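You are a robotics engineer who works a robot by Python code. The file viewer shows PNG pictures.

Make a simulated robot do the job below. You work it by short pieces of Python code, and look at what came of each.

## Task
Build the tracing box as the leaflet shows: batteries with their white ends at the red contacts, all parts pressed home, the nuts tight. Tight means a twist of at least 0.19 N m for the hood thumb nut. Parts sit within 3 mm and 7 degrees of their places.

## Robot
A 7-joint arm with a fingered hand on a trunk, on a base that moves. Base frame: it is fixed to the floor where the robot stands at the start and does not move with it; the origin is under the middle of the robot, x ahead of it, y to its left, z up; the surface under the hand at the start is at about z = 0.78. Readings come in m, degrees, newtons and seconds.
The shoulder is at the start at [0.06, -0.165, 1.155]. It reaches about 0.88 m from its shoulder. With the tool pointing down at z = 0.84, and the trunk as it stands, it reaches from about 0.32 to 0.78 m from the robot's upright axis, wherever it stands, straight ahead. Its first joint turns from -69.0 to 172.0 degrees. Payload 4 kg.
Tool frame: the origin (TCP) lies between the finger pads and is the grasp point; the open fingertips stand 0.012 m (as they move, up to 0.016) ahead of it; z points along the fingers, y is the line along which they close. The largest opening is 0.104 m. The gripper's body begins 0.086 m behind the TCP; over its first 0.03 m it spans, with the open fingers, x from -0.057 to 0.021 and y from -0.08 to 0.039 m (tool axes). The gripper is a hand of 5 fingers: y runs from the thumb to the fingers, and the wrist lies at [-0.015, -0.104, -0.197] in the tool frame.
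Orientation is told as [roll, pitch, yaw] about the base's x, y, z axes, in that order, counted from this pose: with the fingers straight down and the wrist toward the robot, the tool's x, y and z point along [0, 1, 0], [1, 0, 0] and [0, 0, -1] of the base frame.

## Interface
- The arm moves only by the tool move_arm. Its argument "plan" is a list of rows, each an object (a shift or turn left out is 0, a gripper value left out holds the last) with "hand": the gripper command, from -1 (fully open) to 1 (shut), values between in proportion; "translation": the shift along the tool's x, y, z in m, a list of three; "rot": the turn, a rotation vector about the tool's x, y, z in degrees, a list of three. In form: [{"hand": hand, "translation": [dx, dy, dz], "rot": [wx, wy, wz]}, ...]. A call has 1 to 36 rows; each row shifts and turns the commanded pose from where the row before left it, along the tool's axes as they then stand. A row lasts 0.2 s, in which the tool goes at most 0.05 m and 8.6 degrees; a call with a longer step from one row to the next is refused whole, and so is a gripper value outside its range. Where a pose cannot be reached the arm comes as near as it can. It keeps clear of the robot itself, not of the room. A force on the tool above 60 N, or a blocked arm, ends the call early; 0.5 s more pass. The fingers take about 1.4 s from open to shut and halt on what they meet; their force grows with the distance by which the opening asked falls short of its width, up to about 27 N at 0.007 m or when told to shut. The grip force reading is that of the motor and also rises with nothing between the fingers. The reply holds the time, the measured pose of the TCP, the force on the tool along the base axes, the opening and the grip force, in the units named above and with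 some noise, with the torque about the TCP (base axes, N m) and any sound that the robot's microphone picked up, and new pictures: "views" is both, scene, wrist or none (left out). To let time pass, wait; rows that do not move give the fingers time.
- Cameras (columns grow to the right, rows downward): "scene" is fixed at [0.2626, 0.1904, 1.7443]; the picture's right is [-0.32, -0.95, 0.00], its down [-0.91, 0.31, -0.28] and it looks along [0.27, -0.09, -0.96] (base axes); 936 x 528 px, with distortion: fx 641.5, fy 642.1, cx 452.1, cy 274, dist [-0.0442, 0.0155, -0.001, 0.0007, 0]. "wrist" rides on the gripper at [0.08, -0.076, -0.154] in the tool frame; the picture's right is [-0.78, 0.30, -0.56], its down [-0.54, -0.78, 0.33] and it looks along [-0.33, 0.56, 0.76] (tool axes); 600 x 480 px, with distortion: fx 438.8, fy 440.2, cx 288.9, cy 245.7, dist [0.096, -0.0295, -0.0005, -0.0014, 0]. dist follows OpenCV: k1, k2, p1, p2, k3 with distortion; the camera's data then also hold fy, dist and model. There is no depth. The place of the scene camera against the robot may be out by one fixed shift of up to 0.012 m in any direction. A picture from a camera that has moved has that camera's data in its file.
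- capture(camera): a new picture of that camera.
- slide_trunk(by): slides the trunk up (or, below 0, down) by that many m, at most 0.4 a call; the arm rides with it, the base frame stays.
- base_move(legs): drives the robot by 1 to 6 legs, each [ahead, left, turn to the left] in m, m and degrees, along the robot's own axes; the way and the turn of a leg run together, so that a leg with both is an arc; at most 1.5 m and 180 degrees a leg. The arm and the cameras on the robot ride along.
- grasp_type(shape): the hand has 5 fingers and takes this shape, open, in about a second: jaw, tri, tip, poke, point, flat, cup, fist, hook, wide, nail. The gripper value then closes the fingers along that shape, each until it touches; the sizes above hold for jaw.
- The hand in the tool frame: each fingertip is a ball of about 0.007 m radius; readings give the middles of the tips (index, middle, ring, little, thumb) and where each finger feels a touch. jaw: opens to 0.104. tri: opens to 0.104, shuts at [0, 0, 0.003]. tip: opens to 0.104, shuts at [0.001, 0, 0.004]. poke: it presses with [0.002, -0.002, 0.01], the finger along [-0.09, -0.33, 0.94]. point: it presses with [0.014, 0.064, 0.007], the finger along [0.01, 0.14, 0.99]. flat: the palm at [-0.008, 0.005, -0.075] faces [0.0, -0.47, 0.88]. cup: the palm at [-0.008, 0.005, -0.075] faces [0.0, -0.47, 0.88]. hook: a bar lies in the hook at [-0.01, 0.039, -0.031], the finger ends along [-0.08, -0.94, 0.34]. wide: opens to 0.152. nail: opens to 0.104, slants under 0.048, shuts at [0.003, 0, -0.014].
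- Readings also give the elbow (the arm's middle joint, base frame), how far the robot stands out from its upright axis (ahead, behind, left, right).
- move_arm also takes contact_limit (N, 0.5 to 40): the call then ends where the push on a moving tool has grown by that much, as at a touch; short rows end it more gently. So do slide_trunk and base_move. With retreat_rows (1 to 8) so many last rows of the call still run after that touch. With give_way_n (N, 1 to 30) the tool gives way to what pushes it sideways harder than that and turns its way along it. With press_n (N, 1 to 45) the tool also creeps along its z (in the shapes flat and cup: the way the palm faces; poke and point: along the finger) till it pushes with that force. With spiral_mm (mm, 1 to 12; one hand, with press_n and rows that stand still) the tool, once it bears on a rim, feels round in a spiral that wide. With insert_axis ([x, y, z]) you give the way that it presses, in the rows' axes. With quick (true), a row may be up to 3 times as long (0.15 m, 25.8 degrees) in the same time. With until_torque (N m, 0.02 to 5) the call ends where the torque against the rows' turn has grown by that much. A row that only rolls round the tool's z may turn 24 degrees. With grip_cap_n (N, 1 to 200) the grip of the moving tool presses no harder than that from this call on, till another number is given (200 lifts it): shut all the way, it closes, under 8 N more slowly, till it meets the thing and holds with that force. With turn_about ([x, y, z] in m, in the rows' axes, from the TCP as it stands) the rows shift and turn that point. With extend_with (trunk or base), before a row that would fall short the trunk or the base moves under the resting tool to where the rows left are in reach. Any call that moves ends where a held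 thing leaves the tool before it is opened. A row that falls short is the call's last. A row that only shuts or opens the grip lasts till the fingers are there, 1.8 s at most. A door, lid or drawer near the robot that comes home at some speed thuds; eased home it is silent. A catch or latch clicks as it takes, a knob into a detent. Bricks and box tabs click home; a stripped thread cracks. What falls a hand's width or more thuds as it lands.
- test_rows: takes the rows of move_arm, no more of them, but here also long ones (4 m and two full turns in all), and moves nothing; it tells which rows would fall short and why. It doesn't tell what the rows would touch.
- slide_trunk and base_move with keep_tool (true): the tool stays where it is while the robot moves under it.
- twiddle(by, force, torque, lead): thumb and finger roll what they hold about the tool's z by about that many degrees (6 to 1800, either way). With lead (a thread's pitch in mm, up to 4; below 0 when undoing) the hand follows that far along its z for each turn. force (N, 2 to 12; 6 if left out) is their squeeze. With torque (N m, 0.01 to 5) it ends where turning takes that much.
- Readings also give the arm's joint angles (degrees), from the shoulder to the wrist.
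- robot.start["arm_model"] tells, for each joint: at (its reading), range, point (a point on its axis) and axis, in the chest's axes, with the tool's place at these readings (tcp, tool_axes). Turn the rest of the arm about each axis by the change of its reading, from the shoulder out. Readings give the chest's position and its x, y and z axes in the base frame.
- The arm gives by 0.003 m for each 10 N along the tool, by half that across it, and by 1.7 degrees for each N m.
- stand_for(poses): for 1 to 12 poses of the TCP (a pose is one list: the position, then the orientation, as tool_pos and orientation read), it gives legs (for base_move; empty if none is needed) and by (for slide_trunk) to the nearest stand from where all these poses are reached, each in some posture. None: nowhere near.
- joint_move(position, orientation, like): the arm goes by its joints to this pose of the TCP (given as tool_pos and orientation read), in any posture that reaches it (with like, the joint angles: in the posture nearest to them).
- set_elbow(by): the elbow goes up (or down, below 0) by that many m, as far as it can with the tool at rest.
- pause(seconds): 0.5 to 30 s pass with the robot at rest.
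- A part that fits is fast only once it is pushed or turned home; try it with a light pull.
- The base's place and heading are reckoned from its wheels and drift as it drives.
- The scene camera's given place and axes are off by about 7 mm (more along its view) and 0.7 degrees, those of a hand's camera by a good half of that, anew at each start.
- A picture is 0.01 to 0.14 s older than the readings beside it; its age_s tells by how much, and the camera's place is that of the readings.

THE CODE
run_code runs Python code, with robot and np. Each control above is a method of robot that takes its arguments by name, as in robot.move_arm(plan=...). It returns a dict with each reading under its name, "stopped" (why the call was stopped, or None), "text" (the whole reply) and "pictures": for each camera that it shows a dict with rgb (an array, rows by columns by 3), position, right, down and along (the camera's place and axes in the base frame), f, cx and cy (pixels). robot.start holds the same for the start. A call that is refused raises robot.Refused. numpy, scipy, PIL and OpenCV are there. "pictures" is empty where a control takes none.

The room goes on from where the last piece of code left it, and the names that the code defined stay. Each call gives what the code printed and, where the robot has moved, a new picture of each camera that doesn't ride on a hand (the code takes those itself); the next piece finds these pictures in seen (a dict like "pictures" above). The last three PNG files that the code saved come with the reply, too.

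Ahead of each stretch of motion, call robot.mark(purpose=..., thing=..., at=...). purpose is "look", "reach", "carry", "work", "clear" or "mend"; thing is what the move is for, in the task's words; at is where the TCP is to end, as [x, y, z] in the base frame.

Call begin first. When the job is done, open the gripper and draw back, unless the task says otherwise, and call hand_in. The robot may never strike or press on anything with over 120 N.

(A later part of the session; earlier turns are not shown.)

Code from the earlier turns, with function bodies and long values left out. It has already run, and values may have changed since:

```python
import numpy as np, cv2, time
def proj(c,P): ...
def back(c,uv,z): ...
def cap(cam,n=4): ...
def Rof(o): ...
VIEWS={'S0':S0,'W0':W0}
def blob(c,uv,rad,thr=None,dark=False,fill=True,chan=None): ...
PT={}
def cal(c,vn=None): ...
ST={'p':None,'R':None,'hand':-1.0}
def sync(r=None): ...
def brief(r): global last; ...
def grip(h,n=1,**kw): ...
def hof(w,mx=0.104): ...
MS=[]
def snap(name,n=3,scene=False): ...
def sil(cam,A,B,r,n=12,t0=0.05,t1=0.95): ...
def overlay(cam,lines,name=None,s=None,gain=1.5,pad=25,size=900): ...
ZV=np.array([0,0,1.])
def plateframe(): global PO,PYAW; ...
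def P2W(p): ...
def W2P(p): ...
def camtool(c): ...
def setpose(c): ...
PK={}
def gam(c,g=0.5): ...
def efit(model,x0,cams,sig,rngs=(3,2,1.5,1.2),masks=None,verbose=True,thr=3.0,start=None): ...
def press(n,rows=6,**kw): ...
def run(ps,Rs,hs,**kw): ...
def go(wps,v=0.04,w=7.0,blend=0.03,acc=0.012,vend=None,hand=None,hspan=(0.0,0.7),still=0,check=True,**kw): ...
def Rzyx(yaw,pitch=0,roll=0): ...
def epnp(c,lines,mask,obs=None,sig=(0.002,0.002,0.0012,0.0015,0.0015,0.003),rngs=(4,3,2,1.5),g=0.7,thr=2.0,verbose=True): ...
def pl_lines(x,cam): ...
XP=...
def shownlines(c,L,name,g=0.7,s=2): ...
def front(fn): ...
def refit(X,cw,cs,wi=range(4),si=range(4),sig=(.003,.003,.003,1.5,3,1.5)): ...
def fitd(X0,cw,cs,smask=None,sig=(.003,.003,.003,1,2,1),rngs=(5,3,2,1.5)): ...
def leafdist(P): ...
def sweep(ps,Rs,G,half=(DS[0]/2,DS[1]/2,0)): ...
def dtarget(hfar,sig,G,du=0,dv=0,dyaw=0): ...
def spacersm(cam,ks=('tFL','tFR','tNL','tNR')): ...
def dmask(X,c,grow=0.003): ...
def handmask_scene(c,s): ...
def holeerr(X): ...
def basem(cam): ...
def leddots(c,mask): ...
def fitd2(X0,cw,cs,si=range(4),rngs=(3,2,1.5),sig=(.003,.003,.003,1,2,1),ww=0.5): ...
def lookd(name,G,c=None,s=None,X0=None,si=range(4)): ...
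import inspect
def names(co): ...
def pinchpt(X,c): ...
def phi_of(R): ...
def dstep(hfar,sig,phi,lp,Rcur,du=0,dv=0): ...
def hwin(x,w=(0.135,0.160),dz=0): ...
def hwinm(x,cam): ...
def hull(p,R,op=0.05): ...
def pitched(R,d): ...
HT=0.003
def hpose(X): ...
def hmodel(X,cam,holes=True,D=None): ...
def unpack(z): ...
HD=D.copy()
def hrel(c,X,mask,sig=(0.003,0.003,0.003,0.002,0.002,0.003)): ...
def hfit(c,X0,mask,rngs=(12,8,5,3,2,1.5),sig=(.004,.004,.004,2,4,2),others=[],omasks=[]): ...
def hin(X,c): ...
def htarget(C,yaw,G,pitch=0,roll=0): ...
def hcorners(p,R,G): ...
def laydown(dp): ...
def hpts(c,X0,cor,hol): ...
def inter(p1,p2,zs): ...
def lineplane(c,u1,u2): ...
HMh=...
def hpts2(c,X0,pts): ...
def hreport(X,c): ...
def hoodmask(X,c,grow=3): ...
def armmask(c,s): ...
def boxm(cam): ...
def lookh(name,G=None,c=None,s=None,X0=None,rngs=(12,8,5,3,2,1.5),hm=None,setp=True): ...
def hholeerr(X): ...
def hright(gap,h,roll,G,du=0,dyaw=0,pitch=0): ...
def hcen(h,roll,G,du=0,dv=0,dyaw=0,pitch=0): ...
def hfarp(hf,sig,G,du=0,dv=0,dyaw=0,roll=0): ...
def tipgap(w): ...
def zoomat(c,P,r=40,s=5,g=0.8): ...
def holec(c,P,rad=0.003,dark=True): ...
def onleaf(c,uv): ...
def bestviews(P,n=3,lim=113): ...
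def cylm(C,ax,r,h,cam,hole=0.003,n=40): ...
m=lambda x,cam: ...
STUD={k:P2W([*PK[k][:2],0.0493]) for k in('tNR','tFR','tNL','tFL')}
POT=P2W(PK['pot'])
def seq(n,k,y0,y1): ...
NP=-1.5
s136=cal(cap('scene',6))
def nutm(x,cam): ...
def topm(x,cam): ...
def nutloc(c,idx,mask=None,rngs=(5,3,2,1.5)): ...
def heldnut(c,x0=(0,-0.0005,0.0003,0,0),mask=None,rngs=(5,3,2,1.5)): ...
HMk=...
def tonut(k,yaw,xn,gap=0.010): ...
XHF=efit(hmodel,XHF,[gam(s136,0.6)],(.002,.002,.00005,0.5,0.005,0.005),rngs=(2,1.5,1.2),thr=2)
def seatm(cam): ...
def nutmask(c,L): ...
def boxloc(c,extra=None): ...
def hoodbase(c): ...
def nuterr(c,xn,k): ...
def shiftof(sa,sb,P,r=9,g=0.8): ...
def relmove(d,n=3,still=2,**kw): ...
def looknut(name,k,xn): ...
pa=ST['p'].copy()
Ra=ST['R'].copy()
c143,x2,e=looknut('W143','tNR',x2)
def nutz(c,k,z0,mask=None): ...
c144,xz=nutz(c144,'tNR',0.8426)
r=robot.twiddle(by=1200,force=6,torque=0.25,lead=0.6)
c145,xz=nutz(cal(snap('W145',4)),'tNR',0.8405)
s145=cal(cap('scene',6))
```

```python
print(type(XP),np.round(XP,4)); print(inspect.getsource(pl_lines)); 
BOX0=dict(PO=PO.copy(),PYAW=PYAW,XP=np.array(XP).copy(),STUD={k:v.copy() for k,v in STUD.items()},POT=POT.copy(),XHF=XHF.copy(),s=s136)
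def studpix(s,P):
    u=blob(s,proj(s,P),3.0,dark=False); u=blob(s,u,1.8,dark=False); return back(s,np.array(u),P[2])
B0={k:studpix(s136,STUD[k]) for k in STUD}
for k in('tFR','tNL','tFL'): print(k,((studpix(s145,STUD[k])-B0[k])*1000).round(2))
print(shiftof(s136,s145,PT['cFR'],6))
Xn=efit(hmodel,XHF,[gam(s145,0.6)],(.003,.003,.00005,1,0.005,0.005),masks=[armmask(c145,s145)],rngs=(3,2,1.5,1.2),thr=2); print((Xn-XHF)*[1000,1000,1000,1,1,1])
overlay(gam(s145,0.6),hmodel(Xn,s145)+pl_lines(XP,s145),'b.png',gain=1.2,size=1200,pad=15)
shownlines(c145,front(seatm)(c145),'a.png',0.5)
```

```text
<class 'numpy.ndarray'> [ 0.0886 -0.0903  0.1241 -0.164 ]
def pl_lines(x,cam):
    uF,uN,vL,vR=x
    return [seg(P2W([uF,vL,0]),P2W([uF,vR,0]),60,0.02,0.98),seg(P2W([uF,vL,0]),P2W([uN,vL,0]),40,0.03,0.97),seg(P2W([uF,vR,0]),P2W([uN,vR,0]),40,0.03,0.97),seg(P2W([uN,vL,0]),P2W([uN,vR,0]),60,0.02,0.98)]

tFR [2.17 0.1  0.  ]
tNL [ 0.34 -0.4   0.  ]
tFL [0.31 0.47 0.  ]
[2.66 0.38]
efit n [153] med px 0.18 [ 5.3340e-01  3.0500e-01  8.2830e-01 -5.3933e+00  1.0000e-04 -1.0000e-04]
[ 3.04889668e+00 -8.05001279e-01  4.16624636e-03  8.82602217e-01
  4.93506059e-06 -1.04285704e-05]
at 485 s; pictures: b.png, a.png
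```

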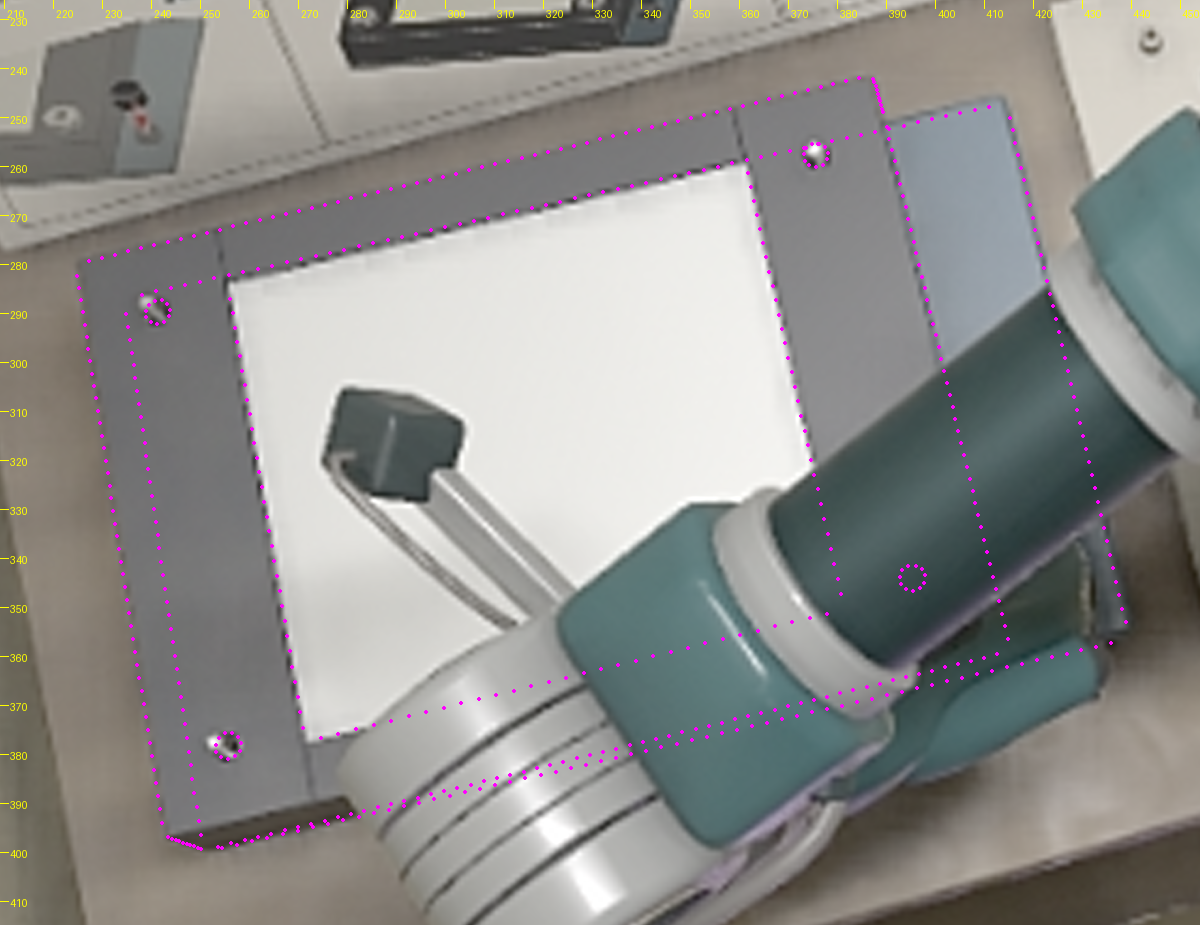

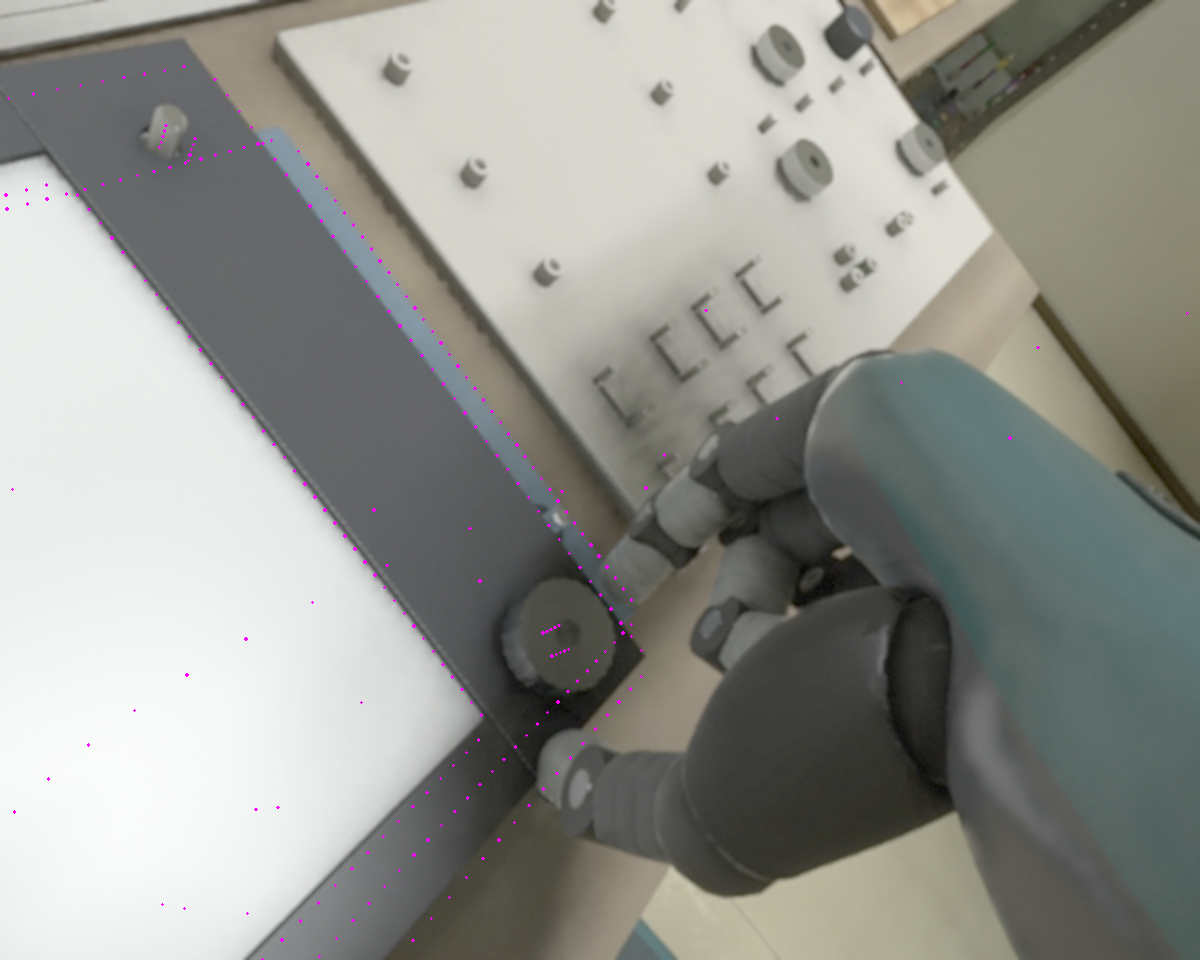

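```python
def rigid(A,B):
    A=np.array(A)[:,:2];B=np.array(B)[:,:2]; a=A-A.mean(0); b=B-B.mean(0); th=np.arctan2((a[:,0]*b[:,1]-a[:,1]*b[:,0]).sum(),(a*b).sum()); Rz=Rzyx(np.degrees(th))
    t=np.r_[B.mean(0),0]-Rz@np.r_[A.mean(0),0]; return Rz,t,np.degrees(th)
def setbase(Rz,t,th):
    global PO,PYAW,POT
    PO=Rz@BOX0['PO']+t; PYAW=BOX0['PYAW']+th; POT=Rz@BOX0['POT']+t
    for k in STUD: STUD[k]=Rz@BOX0['STUD'][k]+t
    print('base moved: yaw %.2f'%th,'centre mm',((PO-BOX0['PO'])*1000).round(1))
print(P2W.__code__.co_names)
ks=('tFR','tNL','tFL'); A=[B0[k] for k in ks]+[PT['cFR']]; B=[studpix(s145,STUD[k]) for k in ks]+[PT['cFR']+np.r_[shiftof(s136,s145,PT['cFR'],6),0]/1000]
setbase(*rigid(A,B)); XHF=Xn.copy(); print(W2P(XHF[:3]),XHF[3]-PYAW,P2W(PK['tNR'])-STUD['tNR'])
DONE=['tNR']
def seatm(cam):
    C,Rb=hpose(XHF); a,b,a2,b2,hh=HD; o=Rb.T@(cam['position']-C); L=[]
    def ln(p,q,n): return C+np.linspace(np.array(p,float),np.array(q,float),n+2)[1:-1]@Rb.T
    for s in(1,-1):
        if s*o[0]<a: L.append(ln([s*a,-b,-0.0003],[s*a,b,-0.0003],50))
        if s*o[1]<b: L.append(ln([-a,s*b,-0.0003],[a,s*b,-0.0003],40))
        d=-0.0003 if s*o[0]>a2 else -HT; L.append(ln([s*a2,-b2,d],[s*a2,b2,d],40))
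        d=-0.0003 if s*o[1]>b2 else -HT; L.append(ln([-a2,s*b2,d],[a2,s*b2,d],40))
    for l in pl_lines(XP,cam):   # only what the hood does not hide
        keep=[]
        for P in l:
            q=Rb.T@(P-C); hid=False
            for z in np.linspace(0,-hh+0.001,8):
                w=q+(o-q)*(z-q[2])/(o[2]-q[2]); hid|=(abs(w[0])<a+0.002 and abs(w[1])<b+0.002)
            keep.append(not hid)
        if sum(keep)>2: L.append(l[np.array(keep)])
    for k in STUD:
        if k not in DONE: L+=sil(cam,STUD[k]-[0,0,0.009],STUD[k]-[0,0,0.001],0.00285,5)
    out=[]
    for l in L:
        d=l-cam['position']; ok=d@np.array(cam['along'])/np.linalg.norm(d,axis=1)>0.72
        if ok.sum()>2: out.append(l[ok])
    return out
def boxloc(c,extra=None,rngs=(8,5,3,2,1.5),mask=None):
    c=epnp(c,seatm,(HMk if mask is None else mask)|(extra if extra is not None else False),rngs=rngs,g=0.6,thr=2,sig=(0.002,0.002,0.002,0.002,0.002,0.003))
    print('tool',camtool(c)[0].round(4),last['tool_pos']); return c
c145,xz=nutz(cal(VIEWS['W145']),'tNR',0.8395)
shownlines(c145,seatm(c145),'b.png',0.5)
```

```text
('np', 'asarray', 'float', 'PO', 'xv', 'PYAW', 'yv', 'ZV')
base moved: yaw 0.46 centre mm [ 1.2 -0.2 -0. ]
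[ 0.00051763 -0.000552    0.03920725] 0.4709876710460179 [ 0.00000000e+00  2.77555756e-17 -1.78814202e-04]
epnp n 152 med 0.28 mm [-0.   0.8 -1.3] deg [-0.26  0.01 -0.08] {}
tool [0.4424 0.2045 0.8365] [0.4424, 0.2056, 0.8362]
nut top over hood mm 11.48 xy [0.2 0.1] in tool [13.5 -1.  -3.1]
at 485 s; pictures: a.png, b.png
```

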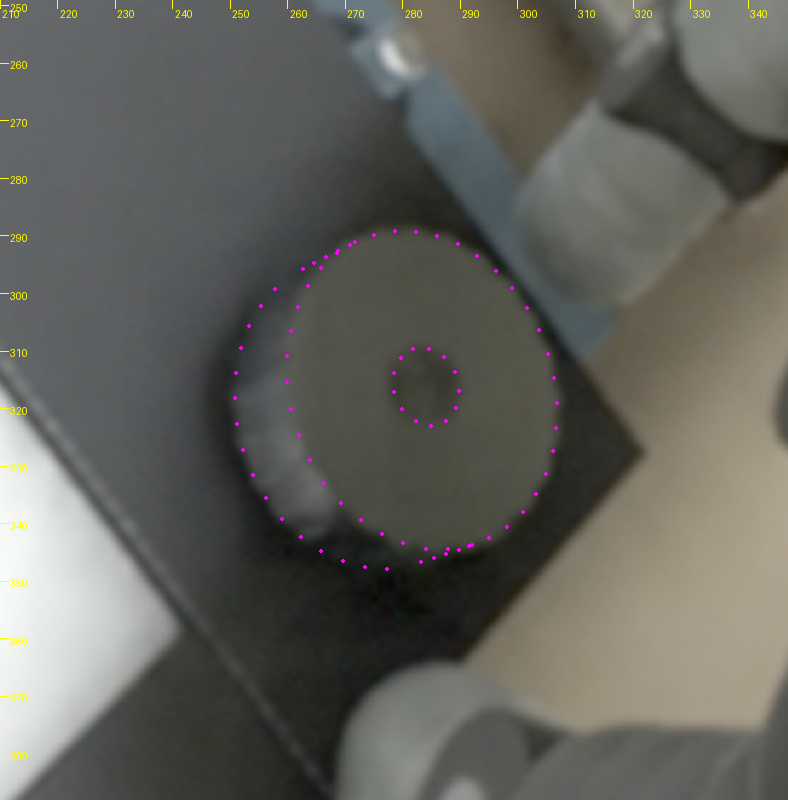

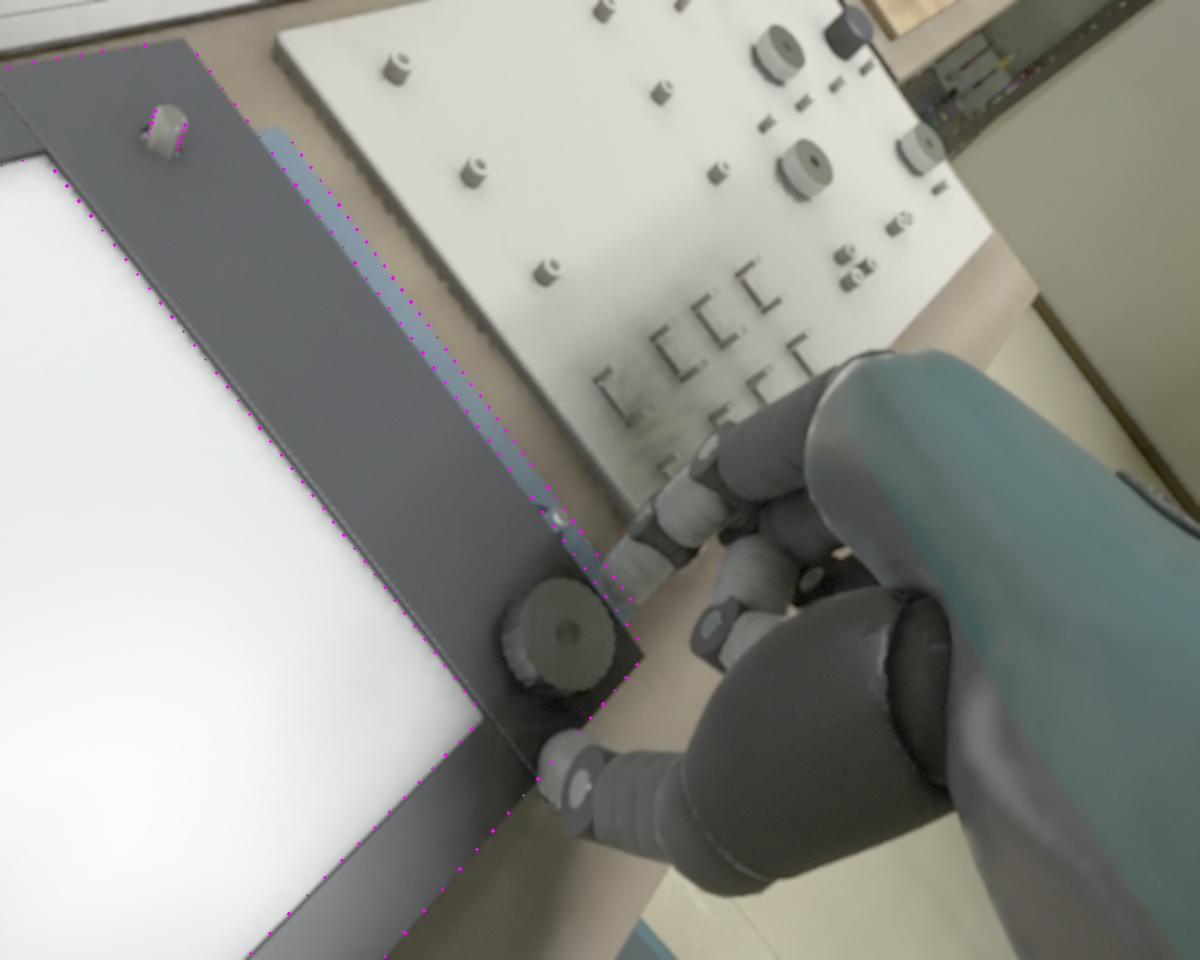

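```python
setpose(c145); NT=0.0115
def ntop(k): return np.r_[STUD[k][:2],XHF[2]+NT]
TY=np.array([0,0.0005,-0.0])   # nut top centre in the tool frame for the three-finger grip
Rt=Rof([0,NP,25]); t=ntop('tNR')-Rt@TY
robot.mark(purpose='mend',thing='thumb nut',at=[float(v) for v in t])
r=go([(ST['p']+(t-ST['p'])*[0.4,0.4,0]+[0,0,0.008],Rof([0,NP,-60])),(t+[0,0,0.012],Rt)],v=0.01,w=8,blend=0.003)
r=robot.grasp_type(shape='tri'); brief(r); sync(r); ST['hand']=-1
c146,xz=nutz(cal(snap('W146',4)),'tNR',0.8398,mask=HMh)
shownlines(c146,seatm(c146),'b.png',0.5)
```

```text
tool in map [0.4424 0.2045 0.8365] [  0.67  -0.72 -71.15]  reading-map mm [ 0.   1.1 -0.3]
time_s: 487.8 | tool_pos: [0.4542, 0.2098, 0.8533] | orientation: [-0.1, -1.7, 25.1] | wrist_force: [-0.5, 0.3, 1.1] | torque: [-0.02, 0.04, 0.0] | opening: 0.0351 | gripper_force: 0.0 | fingertips: [[-0.0004, 0.0235, 0.0042], [-0.01, -0.0039, -0.0471], [-0.0254, -0.0068, -0.0559], [-0.0354, -0.0073, -0.0625], [0.0013, -0.0245, 0.0032]] | joint angles: [104.5, 21.2, -126.0, 131.2, -145.0, 62.2, -73.3] | elbow: [0.4239, -0.1114, 1.2167] | joints allow a turn about the tool's z of: [300.0, -60.0]
   err mm [0.  0.3 1.5] deg [-0.01 -0.22  0.1 ]
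time_s: 488.7 | tool_pos: [0.4549, 0.2091, 0.8534] | orientation: [0.0, -1.8, 24.9] | wrist_force: [0.7, 0.1, -0.1] | torque: [0.0, 0.02, -0.02] | opening: 0.0984 | gripper_force: 0.0 | fingertips: [[0.0083, 0.0575, 0.0039], [-0.0091, 0.0525, 0.0049], [-0.0254, -0.0068, -0.0559], [-0.0354, -0.0073, -0.0625], [-0.0001, -0.0587, 0.003]] | joint angles: [104.4, 21.4, -126.1, 131.2, -145.2, 62.1, -73.3] | elbow: [0.425, -0.1132, 1.215]
mount [ 0.0803 -0.0762 -0.1538] [ 0.01 -0.06 -0.1 ]
epnp n 198 med 0.23 mm [ 0.9 -0.2 -1.1] deg [-0.04  0.19  0.1 ] {}
tool [0.4554 0.2089 0.8518] [0.4549, 0.2091, 0.8534]
nut top over hood mm 12.36 xy [-0.   0.2] in tool [ 1.3 -0.5 11.1]
at 489 s; pictures: scene, a.png, b.png
```

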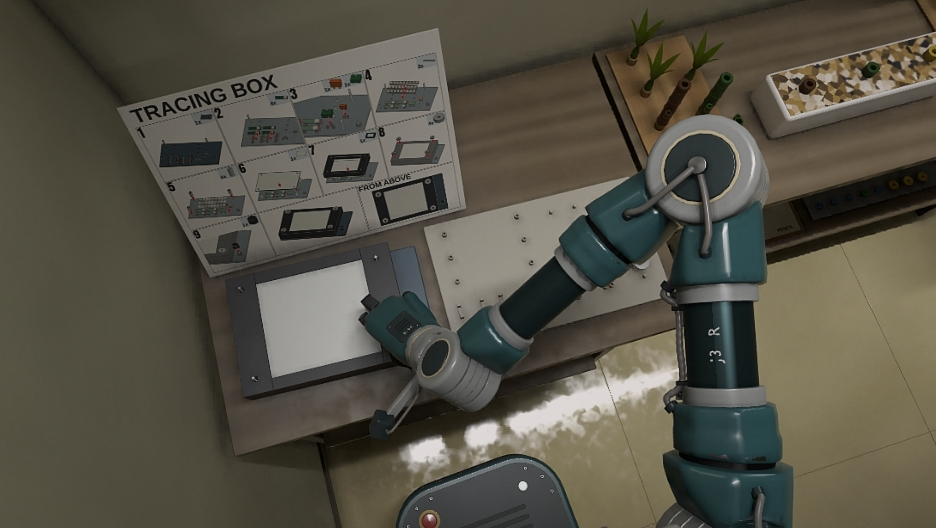

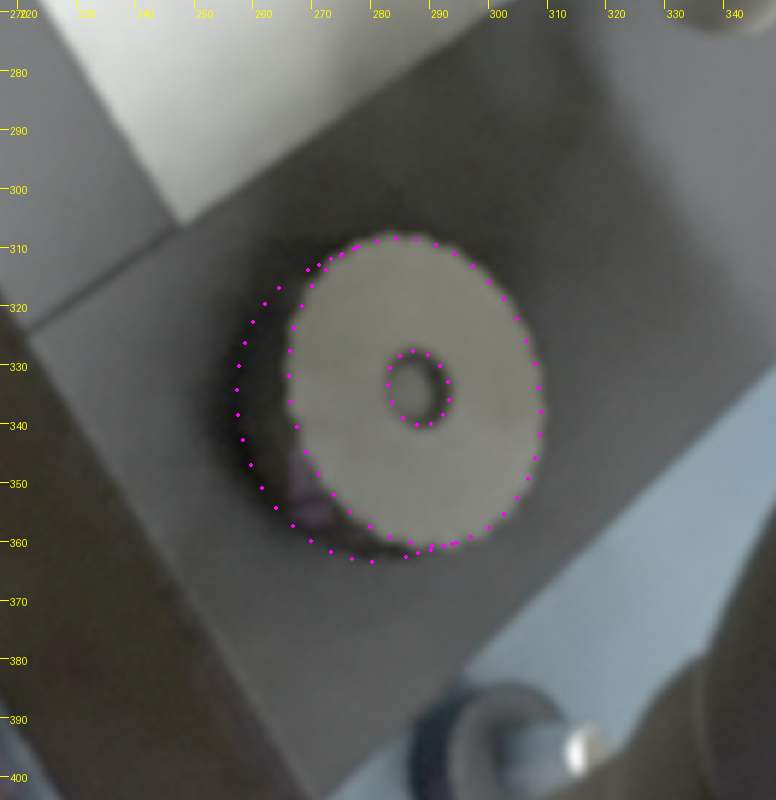

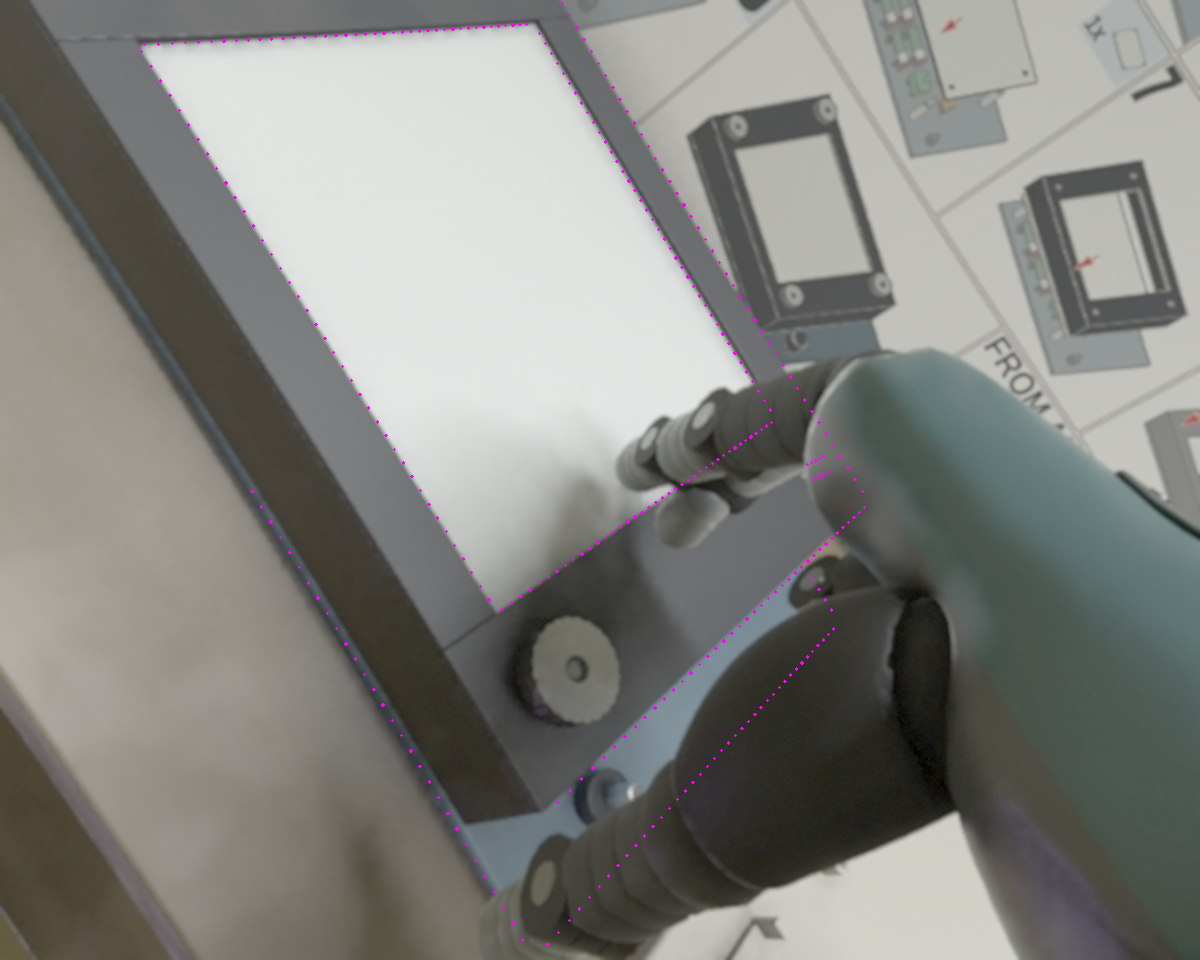

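```python
import inspect
import dis
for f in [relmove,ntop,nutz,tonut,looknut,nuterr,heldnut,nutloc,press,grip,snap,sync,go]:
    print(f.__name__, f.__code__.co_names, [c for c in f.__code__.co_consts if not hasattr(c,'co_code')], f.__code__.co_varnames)
c147=snap('w147',n=3,scene=True)
print(type(c147), c147.keys() if isinstance(c147,dict) else len(c147))
print(xz)
```

```text
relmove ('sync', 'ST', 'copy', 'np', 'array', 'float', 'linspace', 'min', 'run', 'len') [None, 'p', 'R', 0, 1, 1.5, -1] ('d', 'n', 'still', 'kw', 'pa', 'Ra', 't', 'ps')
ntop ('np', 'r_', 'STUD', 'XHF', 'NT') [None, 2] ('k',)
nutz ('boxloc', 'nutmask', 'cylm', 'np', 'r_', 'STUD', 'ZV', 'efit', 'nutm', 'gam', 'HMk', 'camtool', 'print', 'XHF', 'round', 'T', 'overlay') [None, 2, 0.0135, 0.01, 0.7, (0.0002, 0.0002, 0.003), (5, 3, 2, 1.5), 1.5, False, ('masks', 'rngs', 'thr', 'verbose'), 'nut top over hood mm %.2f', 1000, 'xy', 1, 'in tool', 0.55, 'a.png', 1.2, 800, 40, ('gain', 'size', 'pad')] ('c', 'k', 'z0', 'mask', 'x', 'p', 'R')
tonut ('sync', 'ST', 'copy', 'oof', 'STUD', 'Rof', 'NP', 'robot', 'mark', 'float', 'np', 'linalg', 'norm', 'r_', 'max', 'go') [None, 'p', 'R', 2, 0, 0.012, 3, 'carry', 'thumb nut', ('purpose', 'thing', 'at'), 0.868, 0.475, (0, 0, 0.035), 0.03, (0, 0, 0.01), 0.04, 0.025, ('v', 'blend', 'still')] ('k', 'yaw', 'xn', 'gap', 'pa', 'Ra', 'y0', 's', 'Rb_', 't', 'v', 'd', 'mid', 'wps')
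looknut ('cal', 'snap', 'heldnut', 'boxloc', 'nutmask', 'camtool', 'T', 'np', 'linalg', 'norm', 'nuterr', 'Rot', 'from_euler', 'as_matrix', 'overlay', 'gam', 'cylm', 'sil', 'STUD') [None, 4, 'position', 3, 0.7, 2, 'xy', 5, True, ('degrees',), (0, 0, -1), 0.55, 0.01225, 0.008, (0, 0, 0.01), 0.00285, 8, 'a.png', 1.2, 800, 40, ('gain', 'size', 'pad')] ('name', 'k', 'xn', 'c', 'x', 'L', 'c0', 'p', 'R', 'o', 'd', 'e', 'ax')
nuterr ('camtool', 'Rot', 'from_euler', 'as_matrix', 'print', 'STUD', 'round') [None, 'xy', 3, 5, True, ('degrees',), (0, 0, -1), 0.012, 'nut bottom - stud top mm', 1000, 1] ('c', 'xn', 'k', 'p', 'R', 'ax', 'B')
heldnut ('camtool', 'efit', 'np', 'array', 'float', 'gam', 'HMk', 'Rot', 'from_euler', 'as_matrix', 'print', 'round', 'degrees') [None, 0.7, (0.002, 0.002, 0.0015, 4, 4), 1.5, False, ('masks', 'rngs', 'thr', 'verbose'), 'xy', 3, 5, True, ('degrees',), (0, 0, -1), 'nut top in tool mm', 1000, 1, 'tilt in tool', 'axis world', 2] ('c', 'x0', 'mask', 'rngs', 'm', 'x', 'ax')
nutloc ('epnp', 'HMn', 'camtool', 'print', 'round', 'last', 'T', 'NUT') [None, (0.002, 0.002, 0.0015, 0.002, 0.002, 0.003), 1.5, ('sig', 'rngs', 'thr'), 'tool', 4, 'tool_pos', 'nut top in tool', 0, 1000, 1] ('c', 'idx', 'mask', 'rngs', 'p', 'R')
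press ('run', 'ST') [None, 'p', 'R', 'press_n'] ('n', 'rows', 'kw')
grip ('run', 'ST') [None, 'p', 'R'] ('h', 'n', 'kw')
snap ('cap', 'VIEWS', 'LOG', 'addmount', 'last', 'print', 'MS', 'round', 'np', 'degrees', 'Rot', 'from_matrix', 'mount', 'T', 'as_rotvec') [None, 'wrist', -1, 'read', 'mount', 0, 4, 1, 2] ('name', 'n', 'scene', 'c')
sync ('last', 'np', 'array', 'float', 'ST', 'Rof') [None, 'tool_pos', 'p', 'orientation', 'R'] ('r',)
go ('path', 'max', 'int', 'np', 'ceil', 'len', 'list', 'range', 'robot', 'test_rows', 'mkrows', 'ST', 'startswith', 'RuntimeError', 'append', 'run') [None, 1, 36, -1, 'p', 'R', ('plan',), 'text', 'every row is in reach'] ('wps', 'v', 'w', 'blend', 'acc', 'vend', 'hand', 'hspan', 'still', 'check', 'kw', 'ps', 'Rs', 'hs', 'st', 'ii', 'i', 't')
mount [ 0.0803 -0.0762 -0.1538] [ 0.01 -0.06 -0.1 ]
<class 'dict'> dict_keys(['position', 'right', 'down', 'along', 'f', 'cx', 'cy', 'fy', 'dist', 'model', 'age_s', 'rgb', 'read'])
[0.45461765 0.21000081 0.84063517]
at 489 s; pictures: none, as the robot has not moved
```

```python
c147=cal(c147)
from PIL import Image
Image.fromarray((np.clip(gam(c147['rgb'],0.7),0,255)).astype(np.uint8)).save('w.png') if False else None
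try:
    xz2=nutz(c147,'tNR',0.012,mask=HMh)
    print(xz2)
except Exception as e:
    import traceback; traceback.print_exc()
print(camtool(c147))
print(hof(0.038), hof(0.036))
```

```text
epnp n 198 med 0.22 mm [ 0.9 -0.2 -1.1] deg [-0.04  0.19  0.09] {}
tool [0.4553 0.2089 0.8517] [0.4549, 0.2091, 0.8534]
nut top over hood mm -816.35 xy [-0. -0.] in tool [ 6.000e-01 -2.300e+01  8.395e+02]
({'position': array([0.33645497, 0.25526187, 1.01201003]), 'right': array([ 0.58434812, -0.58745124,  0.55985562]), 'down': array([-0.47116661, -0.80730903, -0.35532262]), 'along': array([ 0.66071121, -0.05615317, -0.74853692]), 'f': 438.8, 'cx': 288.9, 'cy': 245.7, 'fy': 440.2, 'dist': array([ 0.096 , -0.0295, -0.0005, -0.0014,  0.    ]), 'model': 'radial', 'age_s': 0.112, 'read': {'stopped': None, 'text': 'time_s: 488.7\ntool_pos: [0.4549, 0.2091, 0.8534]\norientation: [0.0, -1.8, 24.9]\nwrist_force: [0.7, 0.1, -0.1]\ntorque: [0.0, 0.02, -0.02]\nopening: 0.0984\ngripper_force: 0.0\nshape: tri\nfingertips: [[0.0083, 0.0575, 0.0039], [-0.0091, 0.0525, 0.0049], [-0.0254, -0.0068, -0.0559], [-0.0354, -0.0073, -0.0625], [-0.0001, -0.0587, 0.003]]\njoint angles: [104.4, 21.4, -126.1, 131.2, -145.2, 62.1, -73.3]\nelbow: [0.425, -0.1132, 1.215]\ntrunk travel left (down, up): [-0.645, 0.265]\nrobot x, y, heading: [0.0456, 0.1587, 0.3]\nstands out: [0.479, 0.24, 0.24, 0.35]\nchest position: [0.0529, 0.159, 1.1503]\nchest axes: [[1.0, 0.0018, -0.0025], [-0.0018, 1.0, 0.0015], [0.0025, -0.0015, 1.0]]', 'time_s': 488.7, 'tool_pos': [0.4549, 0.2091, 0.8534], 'orientation': [0.0, -1.8, 24.9], 'wrist_force': [0.7, 0.1, -0.1], 'torque': [0.0, 0.02, -0.02], 'opening': 0.0984, 'gripper_force': 0.0, 'shape': 'tri', 'fingertips': [[0.0083, 0.0575, 0.0039], [-0.0091, 0.0525, 0.0049], [-0.0254, -0.0068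, -0.0559], [-0.0354, -0.0073, -0.0625], [-0.0001, -0.0587, 0.003]], 'joint angles': [104.4, 21.4, -126.1, 131.2, -145.2, 62.1, -73.3], 'elbow': [0.425, -0.1132, 1.215], 'trunk travel left (down, up)': [-0.645, 0.265], 'robot x, y, heading': [0.0456, 0.1587, 0.3], 'stands out': [0.479, 0.24, 0.24, 0.35], 'chest position': [0.0529, 0.159, 1.1503], 'chest axes': [[1.0, 0.0018, -0.0025], [-0.0018, 1.0, 0.0015], [0.0025, -0.0015, 1.0]]}, 'rgb': array([[[25.333334, 23.666666, 18.666666],
        [26.      , 24.      , 19.      ],
        [26.      , 24.      , 19.666666],
        ...,
        [74.333336, 81.666664, 80.333336],
        [74.666664, 81.666664, 80.666664],
        [74.333336, 81.666664, 81.      ]],

       [[25.333334, 23.666666, 18.666666],
        [26.666666, 24.666666, 20.      ],
        [25.666666, 23.666666, 19.333334],
        ...,
        [74.333336, 81.333336, 81.      ],
        [75.      , 81.333336, 81.333336],
        [74.666664, 81.333336, 81.333336]],

       [[25.666666, 23.666666, 18.666666],
        [26.      , 24.      , 19.      ],
        [26.333334, 23.666666, 19.      ],
        ...,
        [74.666664, 81.666664, 81.      ],
        [74.666664, 81.666664, 81.333336],
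        [74.333336, 81.666664, 81.333336]],

       ...,

       [[38.666668, 33.333332, 17.      ],
        [38.      , 33.      , 16.666666],
        [38.      , 33.      , 16.333334],
        ...,
        [14.333333, 21.      , 15.666667],
        [15.666667, 22.      , 16.666666],
        [15.666667, 21.666666, 16.666666]],

       [[38.333332, 33.      , 16.666666],
        [38.666668, 33.666668, 17.      ],
        [38.666668, 33.666668, 17.      ],
        ...,
        [14.      , 20.666666, 15.333333],
        [13.666667, 20.333334, 15.      ],
        [14.666667, 21.333334, 16.333334]],

       [[39.666668, 34.666668, 17.666666],
        [38.666668, 34.333332, 17.333334],
        [38.333332, 34.      , 17.      ],
        ...,
        [13.      , 20.      , 15.      ],
        [13.666667, 20.666666, 15.333333],
        [13.666667, 20.666666, 15.      ]]],
      shape=(480, 600, 3), dtype=float32)}, array([0.45462082, 0.20976024, 0.01192477]))
(array([0.45442503, 0.20910234, 0.85287976]), array([[-4.22641775e-01,  9.05875120e-01,  2.76441047e-02],
       [ 9.06296789e-01,  4.22453415e-01,  1.26191519e-02],
       [-2.46970647e-04,  3.03871441e-02, -9.99538174e-01]]))
0.26923076923076916 0.3076923076923077
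at 489 s; pictures: a.png
```

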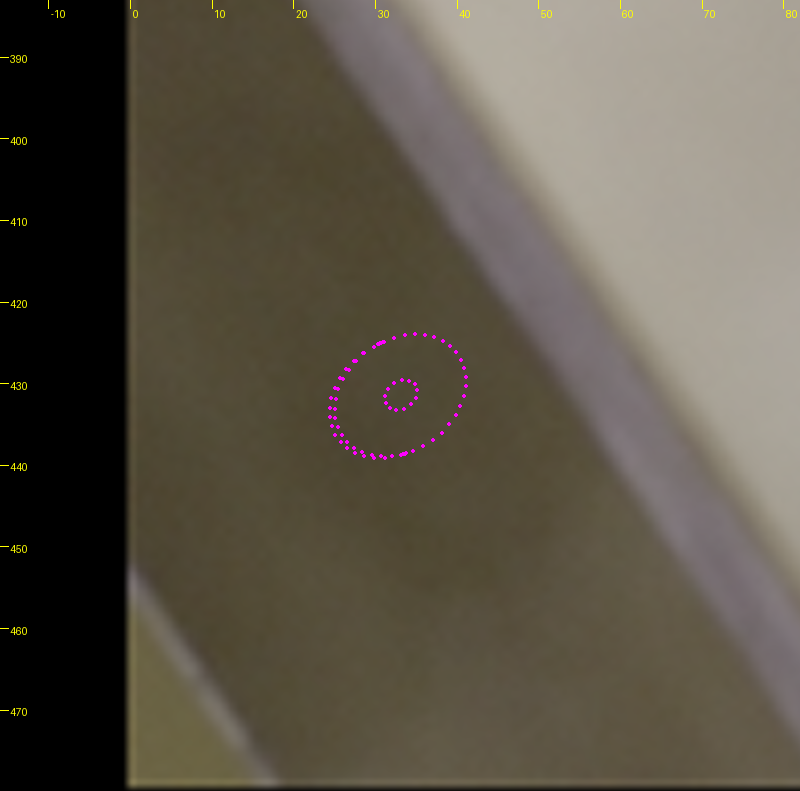

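```python
cc,xz2=nutz(c147,'tNR',0.8403)
print(xz2, ntop('tNR'), NT, XHF)
Image.fromarray(np.clip(gam(c147['rgb'],0.7),0,255).astype(np.uint8)).resize((1200,960)).save('w.png')
```

```text
epnp n 198 med 0.22 mm [ 0.9 -0.2 -1.1] deg [-0.04  0.19  0.09] {}
tool [0.4553 0.2089 0.8517] [0.4549, 0.2091, 0.8534]
nut top over hood mm 12.48 xy [-0.   0.3] in tool [ 1.4 -0.5 11. ]
[0.45457845 0.21004694 0.84075748] [0.45462345 0.20976043 0.8397797 ] 0.0115 [ 5.33417362e-01  3.04987973e-01  8.28279704e-01 -5.39327755e+00
  1.43479143e-04 -6.71632914e-05]
Traceback (most recent call last):
  File "code249", line 3, in <module>
    Image.fromarray(np.clip(gam(c147['rgb'],0.7),0,255).astype(np.uint8)).resize((1200,960)).save('w.png')
                            ~~~^^^^^^^^^^^^^^^^^
  File "code33", line 12, in gam
    o=dict(c); o['rgb']=255*(np.clip(c['rgb'],0,255)/255)**g; return o
ValueError: dictionary update sequence element #0 has length 600; 2 is required
at 489 s; pictures: a.png
```

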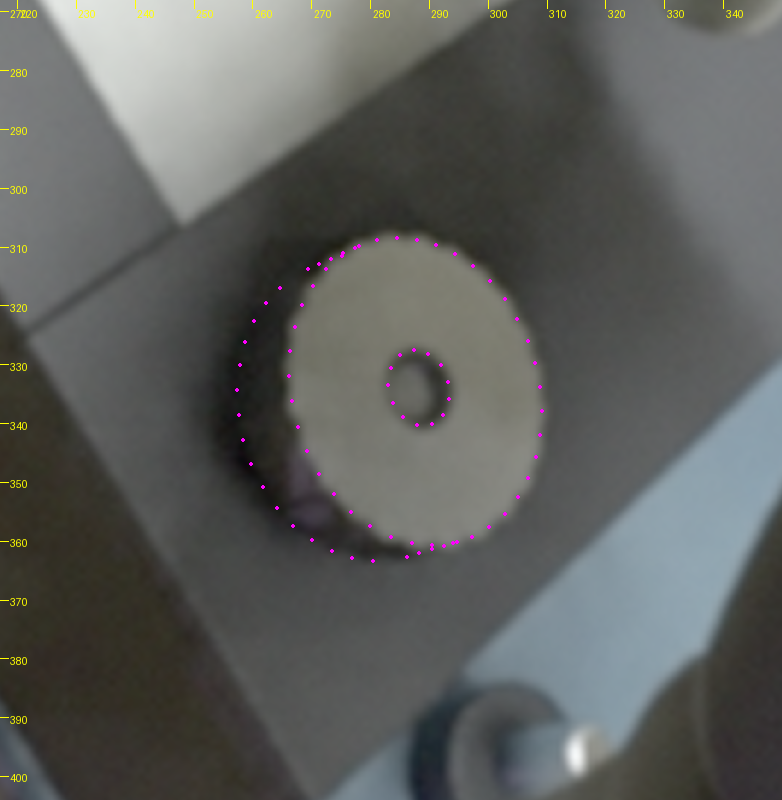

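```python
sync()
pa,Ra=ST['p'].copy(),ST['R'].copy()
d=Ra@np.array([0.0012,-0.0009,0.0105])
robot.mark(purpose='reach',thing='thumb nut',at=[float(v) for v in ntop('tNR')])
fr=np.array([0.1,0.2,0.3,0.45,0.6,0.8,0.95,1,1,1])
ps=[pa+d*f for f in fr]; Rs=[Ra]*len(fr)
h38=hof(0.038)
r=run(ps,Rs,[h38]*len(fr),contact_limit=5)
print(r['fingertips'] if isinstance(r,dict) else last['fingertips'])
c148=cal(snap('w148'))
cc,xz=nutz(c148,'tNR',0.8405,mask=HMh)
Image.fromarray(np.clip(gam(c148,0.7)['rgb'],0,255).astype(np.uint8)).resize((1200,960)).save('w.png')
```

```text
time_s: 490.9 | tool_pos: [0.4536, 0.2104, 0.8441] | orientation: [0.0, -1.8, 24.9] | wrist_force: [-0.1, 0.6, 0.2] | mean force: [-0.02, -0.1, 0.14] | torque: [-0.01, 0.05, -0.02] | opening: 0.0391 | gripper_force: 0.0 | fingertips: [[0.0087, 0.0263, 0.0042], [-0.0089, 0.0259, 0.0037], [-0.0254, -0.0071, -0.0546], [-0.0368, -0.0087, -0.0625], [0.0004, -0.0262, 0.0034]] | joint angles: [102.8, 20.9, -126.6, 130.5, -147.0, 62.4, -72.7] | elbow: [0.4277, -0.1098, 1.2105] | joints allow a turn about the tool's z of: [300.0, -60.0]
   err mm [-0.3  0.5  1.2] deg [0. 0. 0.]
[[0.0087, 0.0263, 0.0042], [-0.0089, 0.0259, 0.0037], [-0.0254, -0.0071, -0.0546], [-0.0368, -0.0087, -0.0625], [0.0004, -0.0262, 0.0034]]
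mount [ 0.0789 -0.0759 -0.1533] [ 0.11 -0.03 -0.23]
epnp n 188 med 0.19 mm [ 0.8  0.6 -1.9] deg [-0.03  0.22 -0.03] {}
tool [0.4551 0.2101 0.8414] [0.4536, 0.2104, 0.8441]
nut top over hood mm 12.20 xy [0.1 0.2] in tool [ 0.  -0.5  0.9]
at 491 s; pictures: scene, a.png, w.png
```

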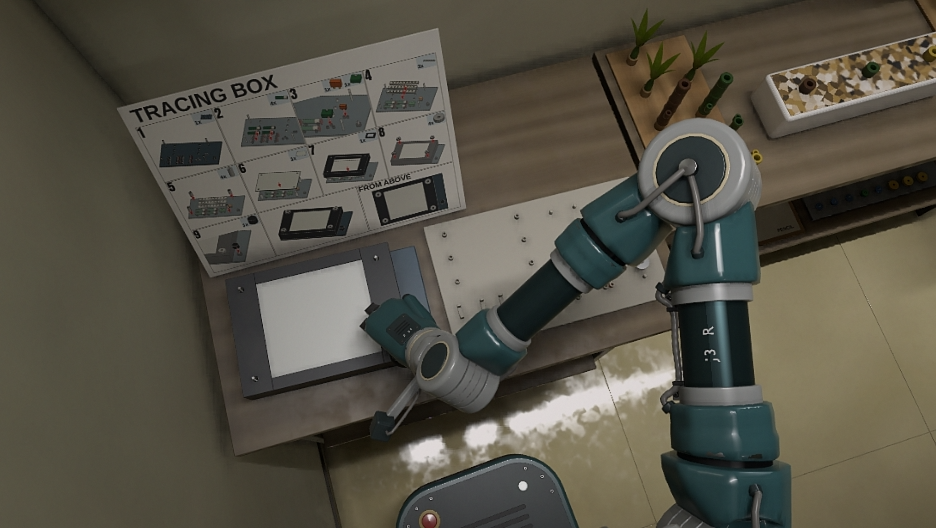

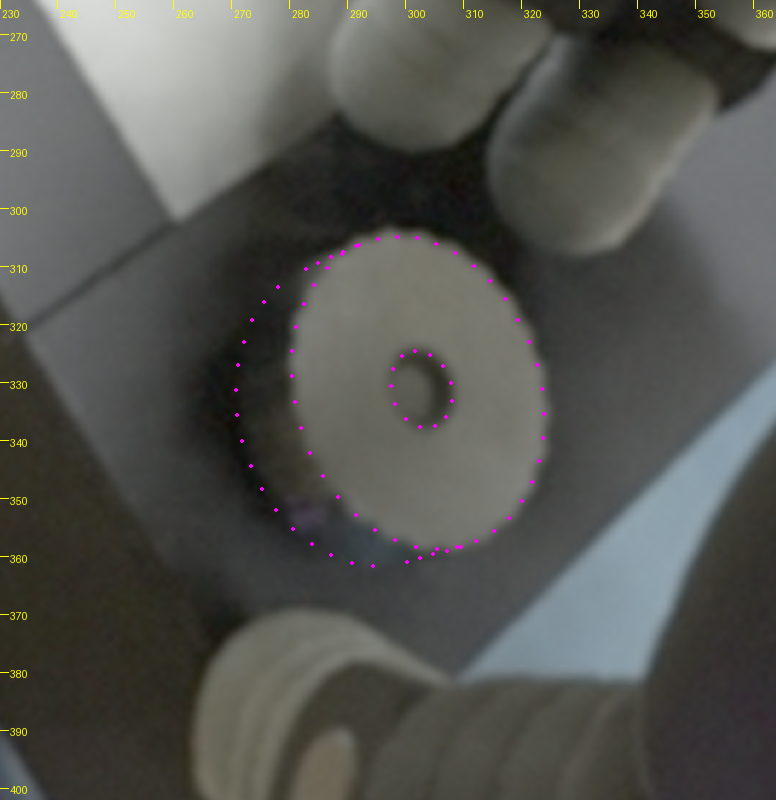

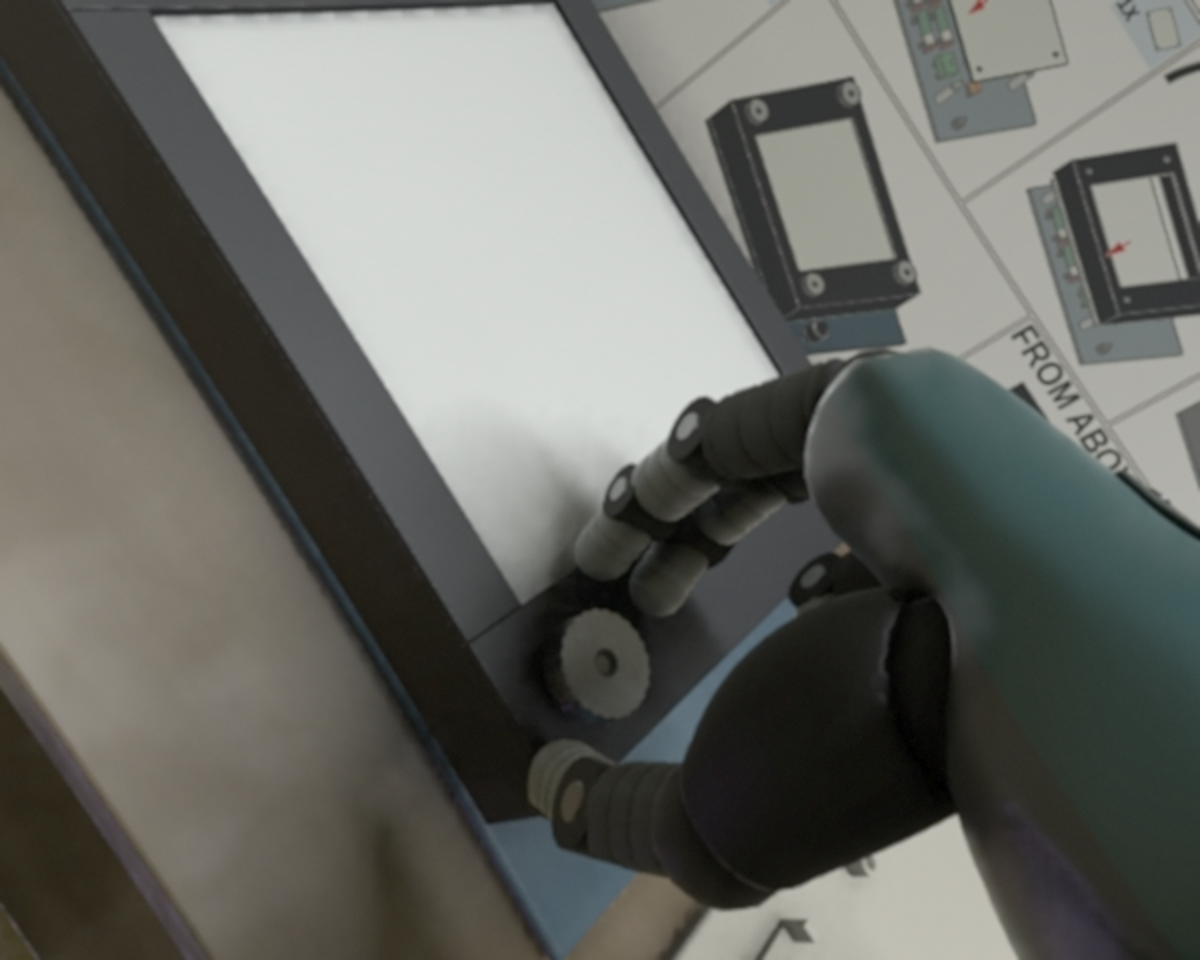

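```python
robot.mark(purpose='work',thing='thumb nut',at=[float(v) for v in ntop('tNR')])
sync()
r=grip(1,1,grip_cap_n=200)
print(last['text'])
c149=cal(snap('w149'))
cc,xz=nutz(c149,'tNR',0.8405,mask=HMh)
```

```text
time_s: 492.5 | tool_pos: [0.4535, 0.2108, 0.844] | orientation: [0.1, -1.7, 25.1] | wrist_force: [-0.5, 0.9, -0.3] | mean force: [0.22, 0.2, 0.16] | torque: [0.0, -0.02, 0.0] | opening: 0.0185 | gripper_force: 18.6 | fingertips: [[0.0086, 0.0136, 0.0029], [-0.009, 0.0159, 0.0038], [-0.0252, -0.0064, -0.0578], [-0.036, -0.0082, -0.0637], [0.0, -0.0161, 0.0029]] | touch: [[0.0056, 0.012, 0.003], [-0.007, 0.0101, 0.0037], -, -, [0.0002, -0.0118, 0.0023]] | joint angles: [102.8, 20.9, -126.6, 130.5, -147.0, 62.4, -72.7] | elbow: [0.4277, -0.1098, 1.2105] | joints allow a turn about the tool's z of: [300.0, -60.0]
   err mm [-0.1  0.4 -0.1] deg [0.05 0.13 0.2 ]
time_s: 492.5
tool_pos: [0.4535, 0.2108, 0.844]
orientation: [0.1, -1.7, 25.1]
wrist_force: [-0.5, 0.9, -0.3]
mean force: [0.22, 0.2, 0.16]
torque: [0.0, -0.02, 0.0]
opening: 0.0185
gripper_force: 18.6
shape: tri
fingertips: [[0.0086, 0.0136, 0.0029], [-0.009, 0.0159, 0.0038], [-0.0252, -0.0064, -0.0578], [-0.036, -0.0082, -0.0637], [0.0, -0.0161, 0.0029]]
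touch: [[0.0056, 0.012, 0.003], [-0.007, 0.0101, 0.0037], -, -, [0.0002, -0.0118, 0.0023]]
joint angles: [102.8, 20.9, -126.6, 130.5, -147.0, 62.4, -72.7]
elbow: [0.4277, -0.1098, 1.2105]
joints allow a turn about the tool's z of: [300.0, -60.0]
trunk travel left (down, up): [-0.645, 0.265]
robot x, y, heading: [0.0456, 0.1587, 0.3]
stands out: [0.46, 0.24, 0.24, 0.347]
chest position: [0.053, 0.1593, 1.1503]
chest axes: [[1.0, 0.0019, -0.0026], [-0.0019, 1.0, 0.0013], [0.0026, -0.0013, 1.0]]
mount [ 0.0793 -0.076  -0.153 ] [ 0.07  0.14 -0.13]
epnp n 189 med 0.14 mm [ 1.1  0.7 -1.7] deg [-0.02  0.2  -0.04] {}
tool [0.4553 0.2105 0.8414] [0.4535, 0.2108, 0.844]
nut top over hood mm 12.28 xy [0.  0.2] in tool [-0.2 -0.8  0.8]
at 492 s; pictures: scene, a.png
```

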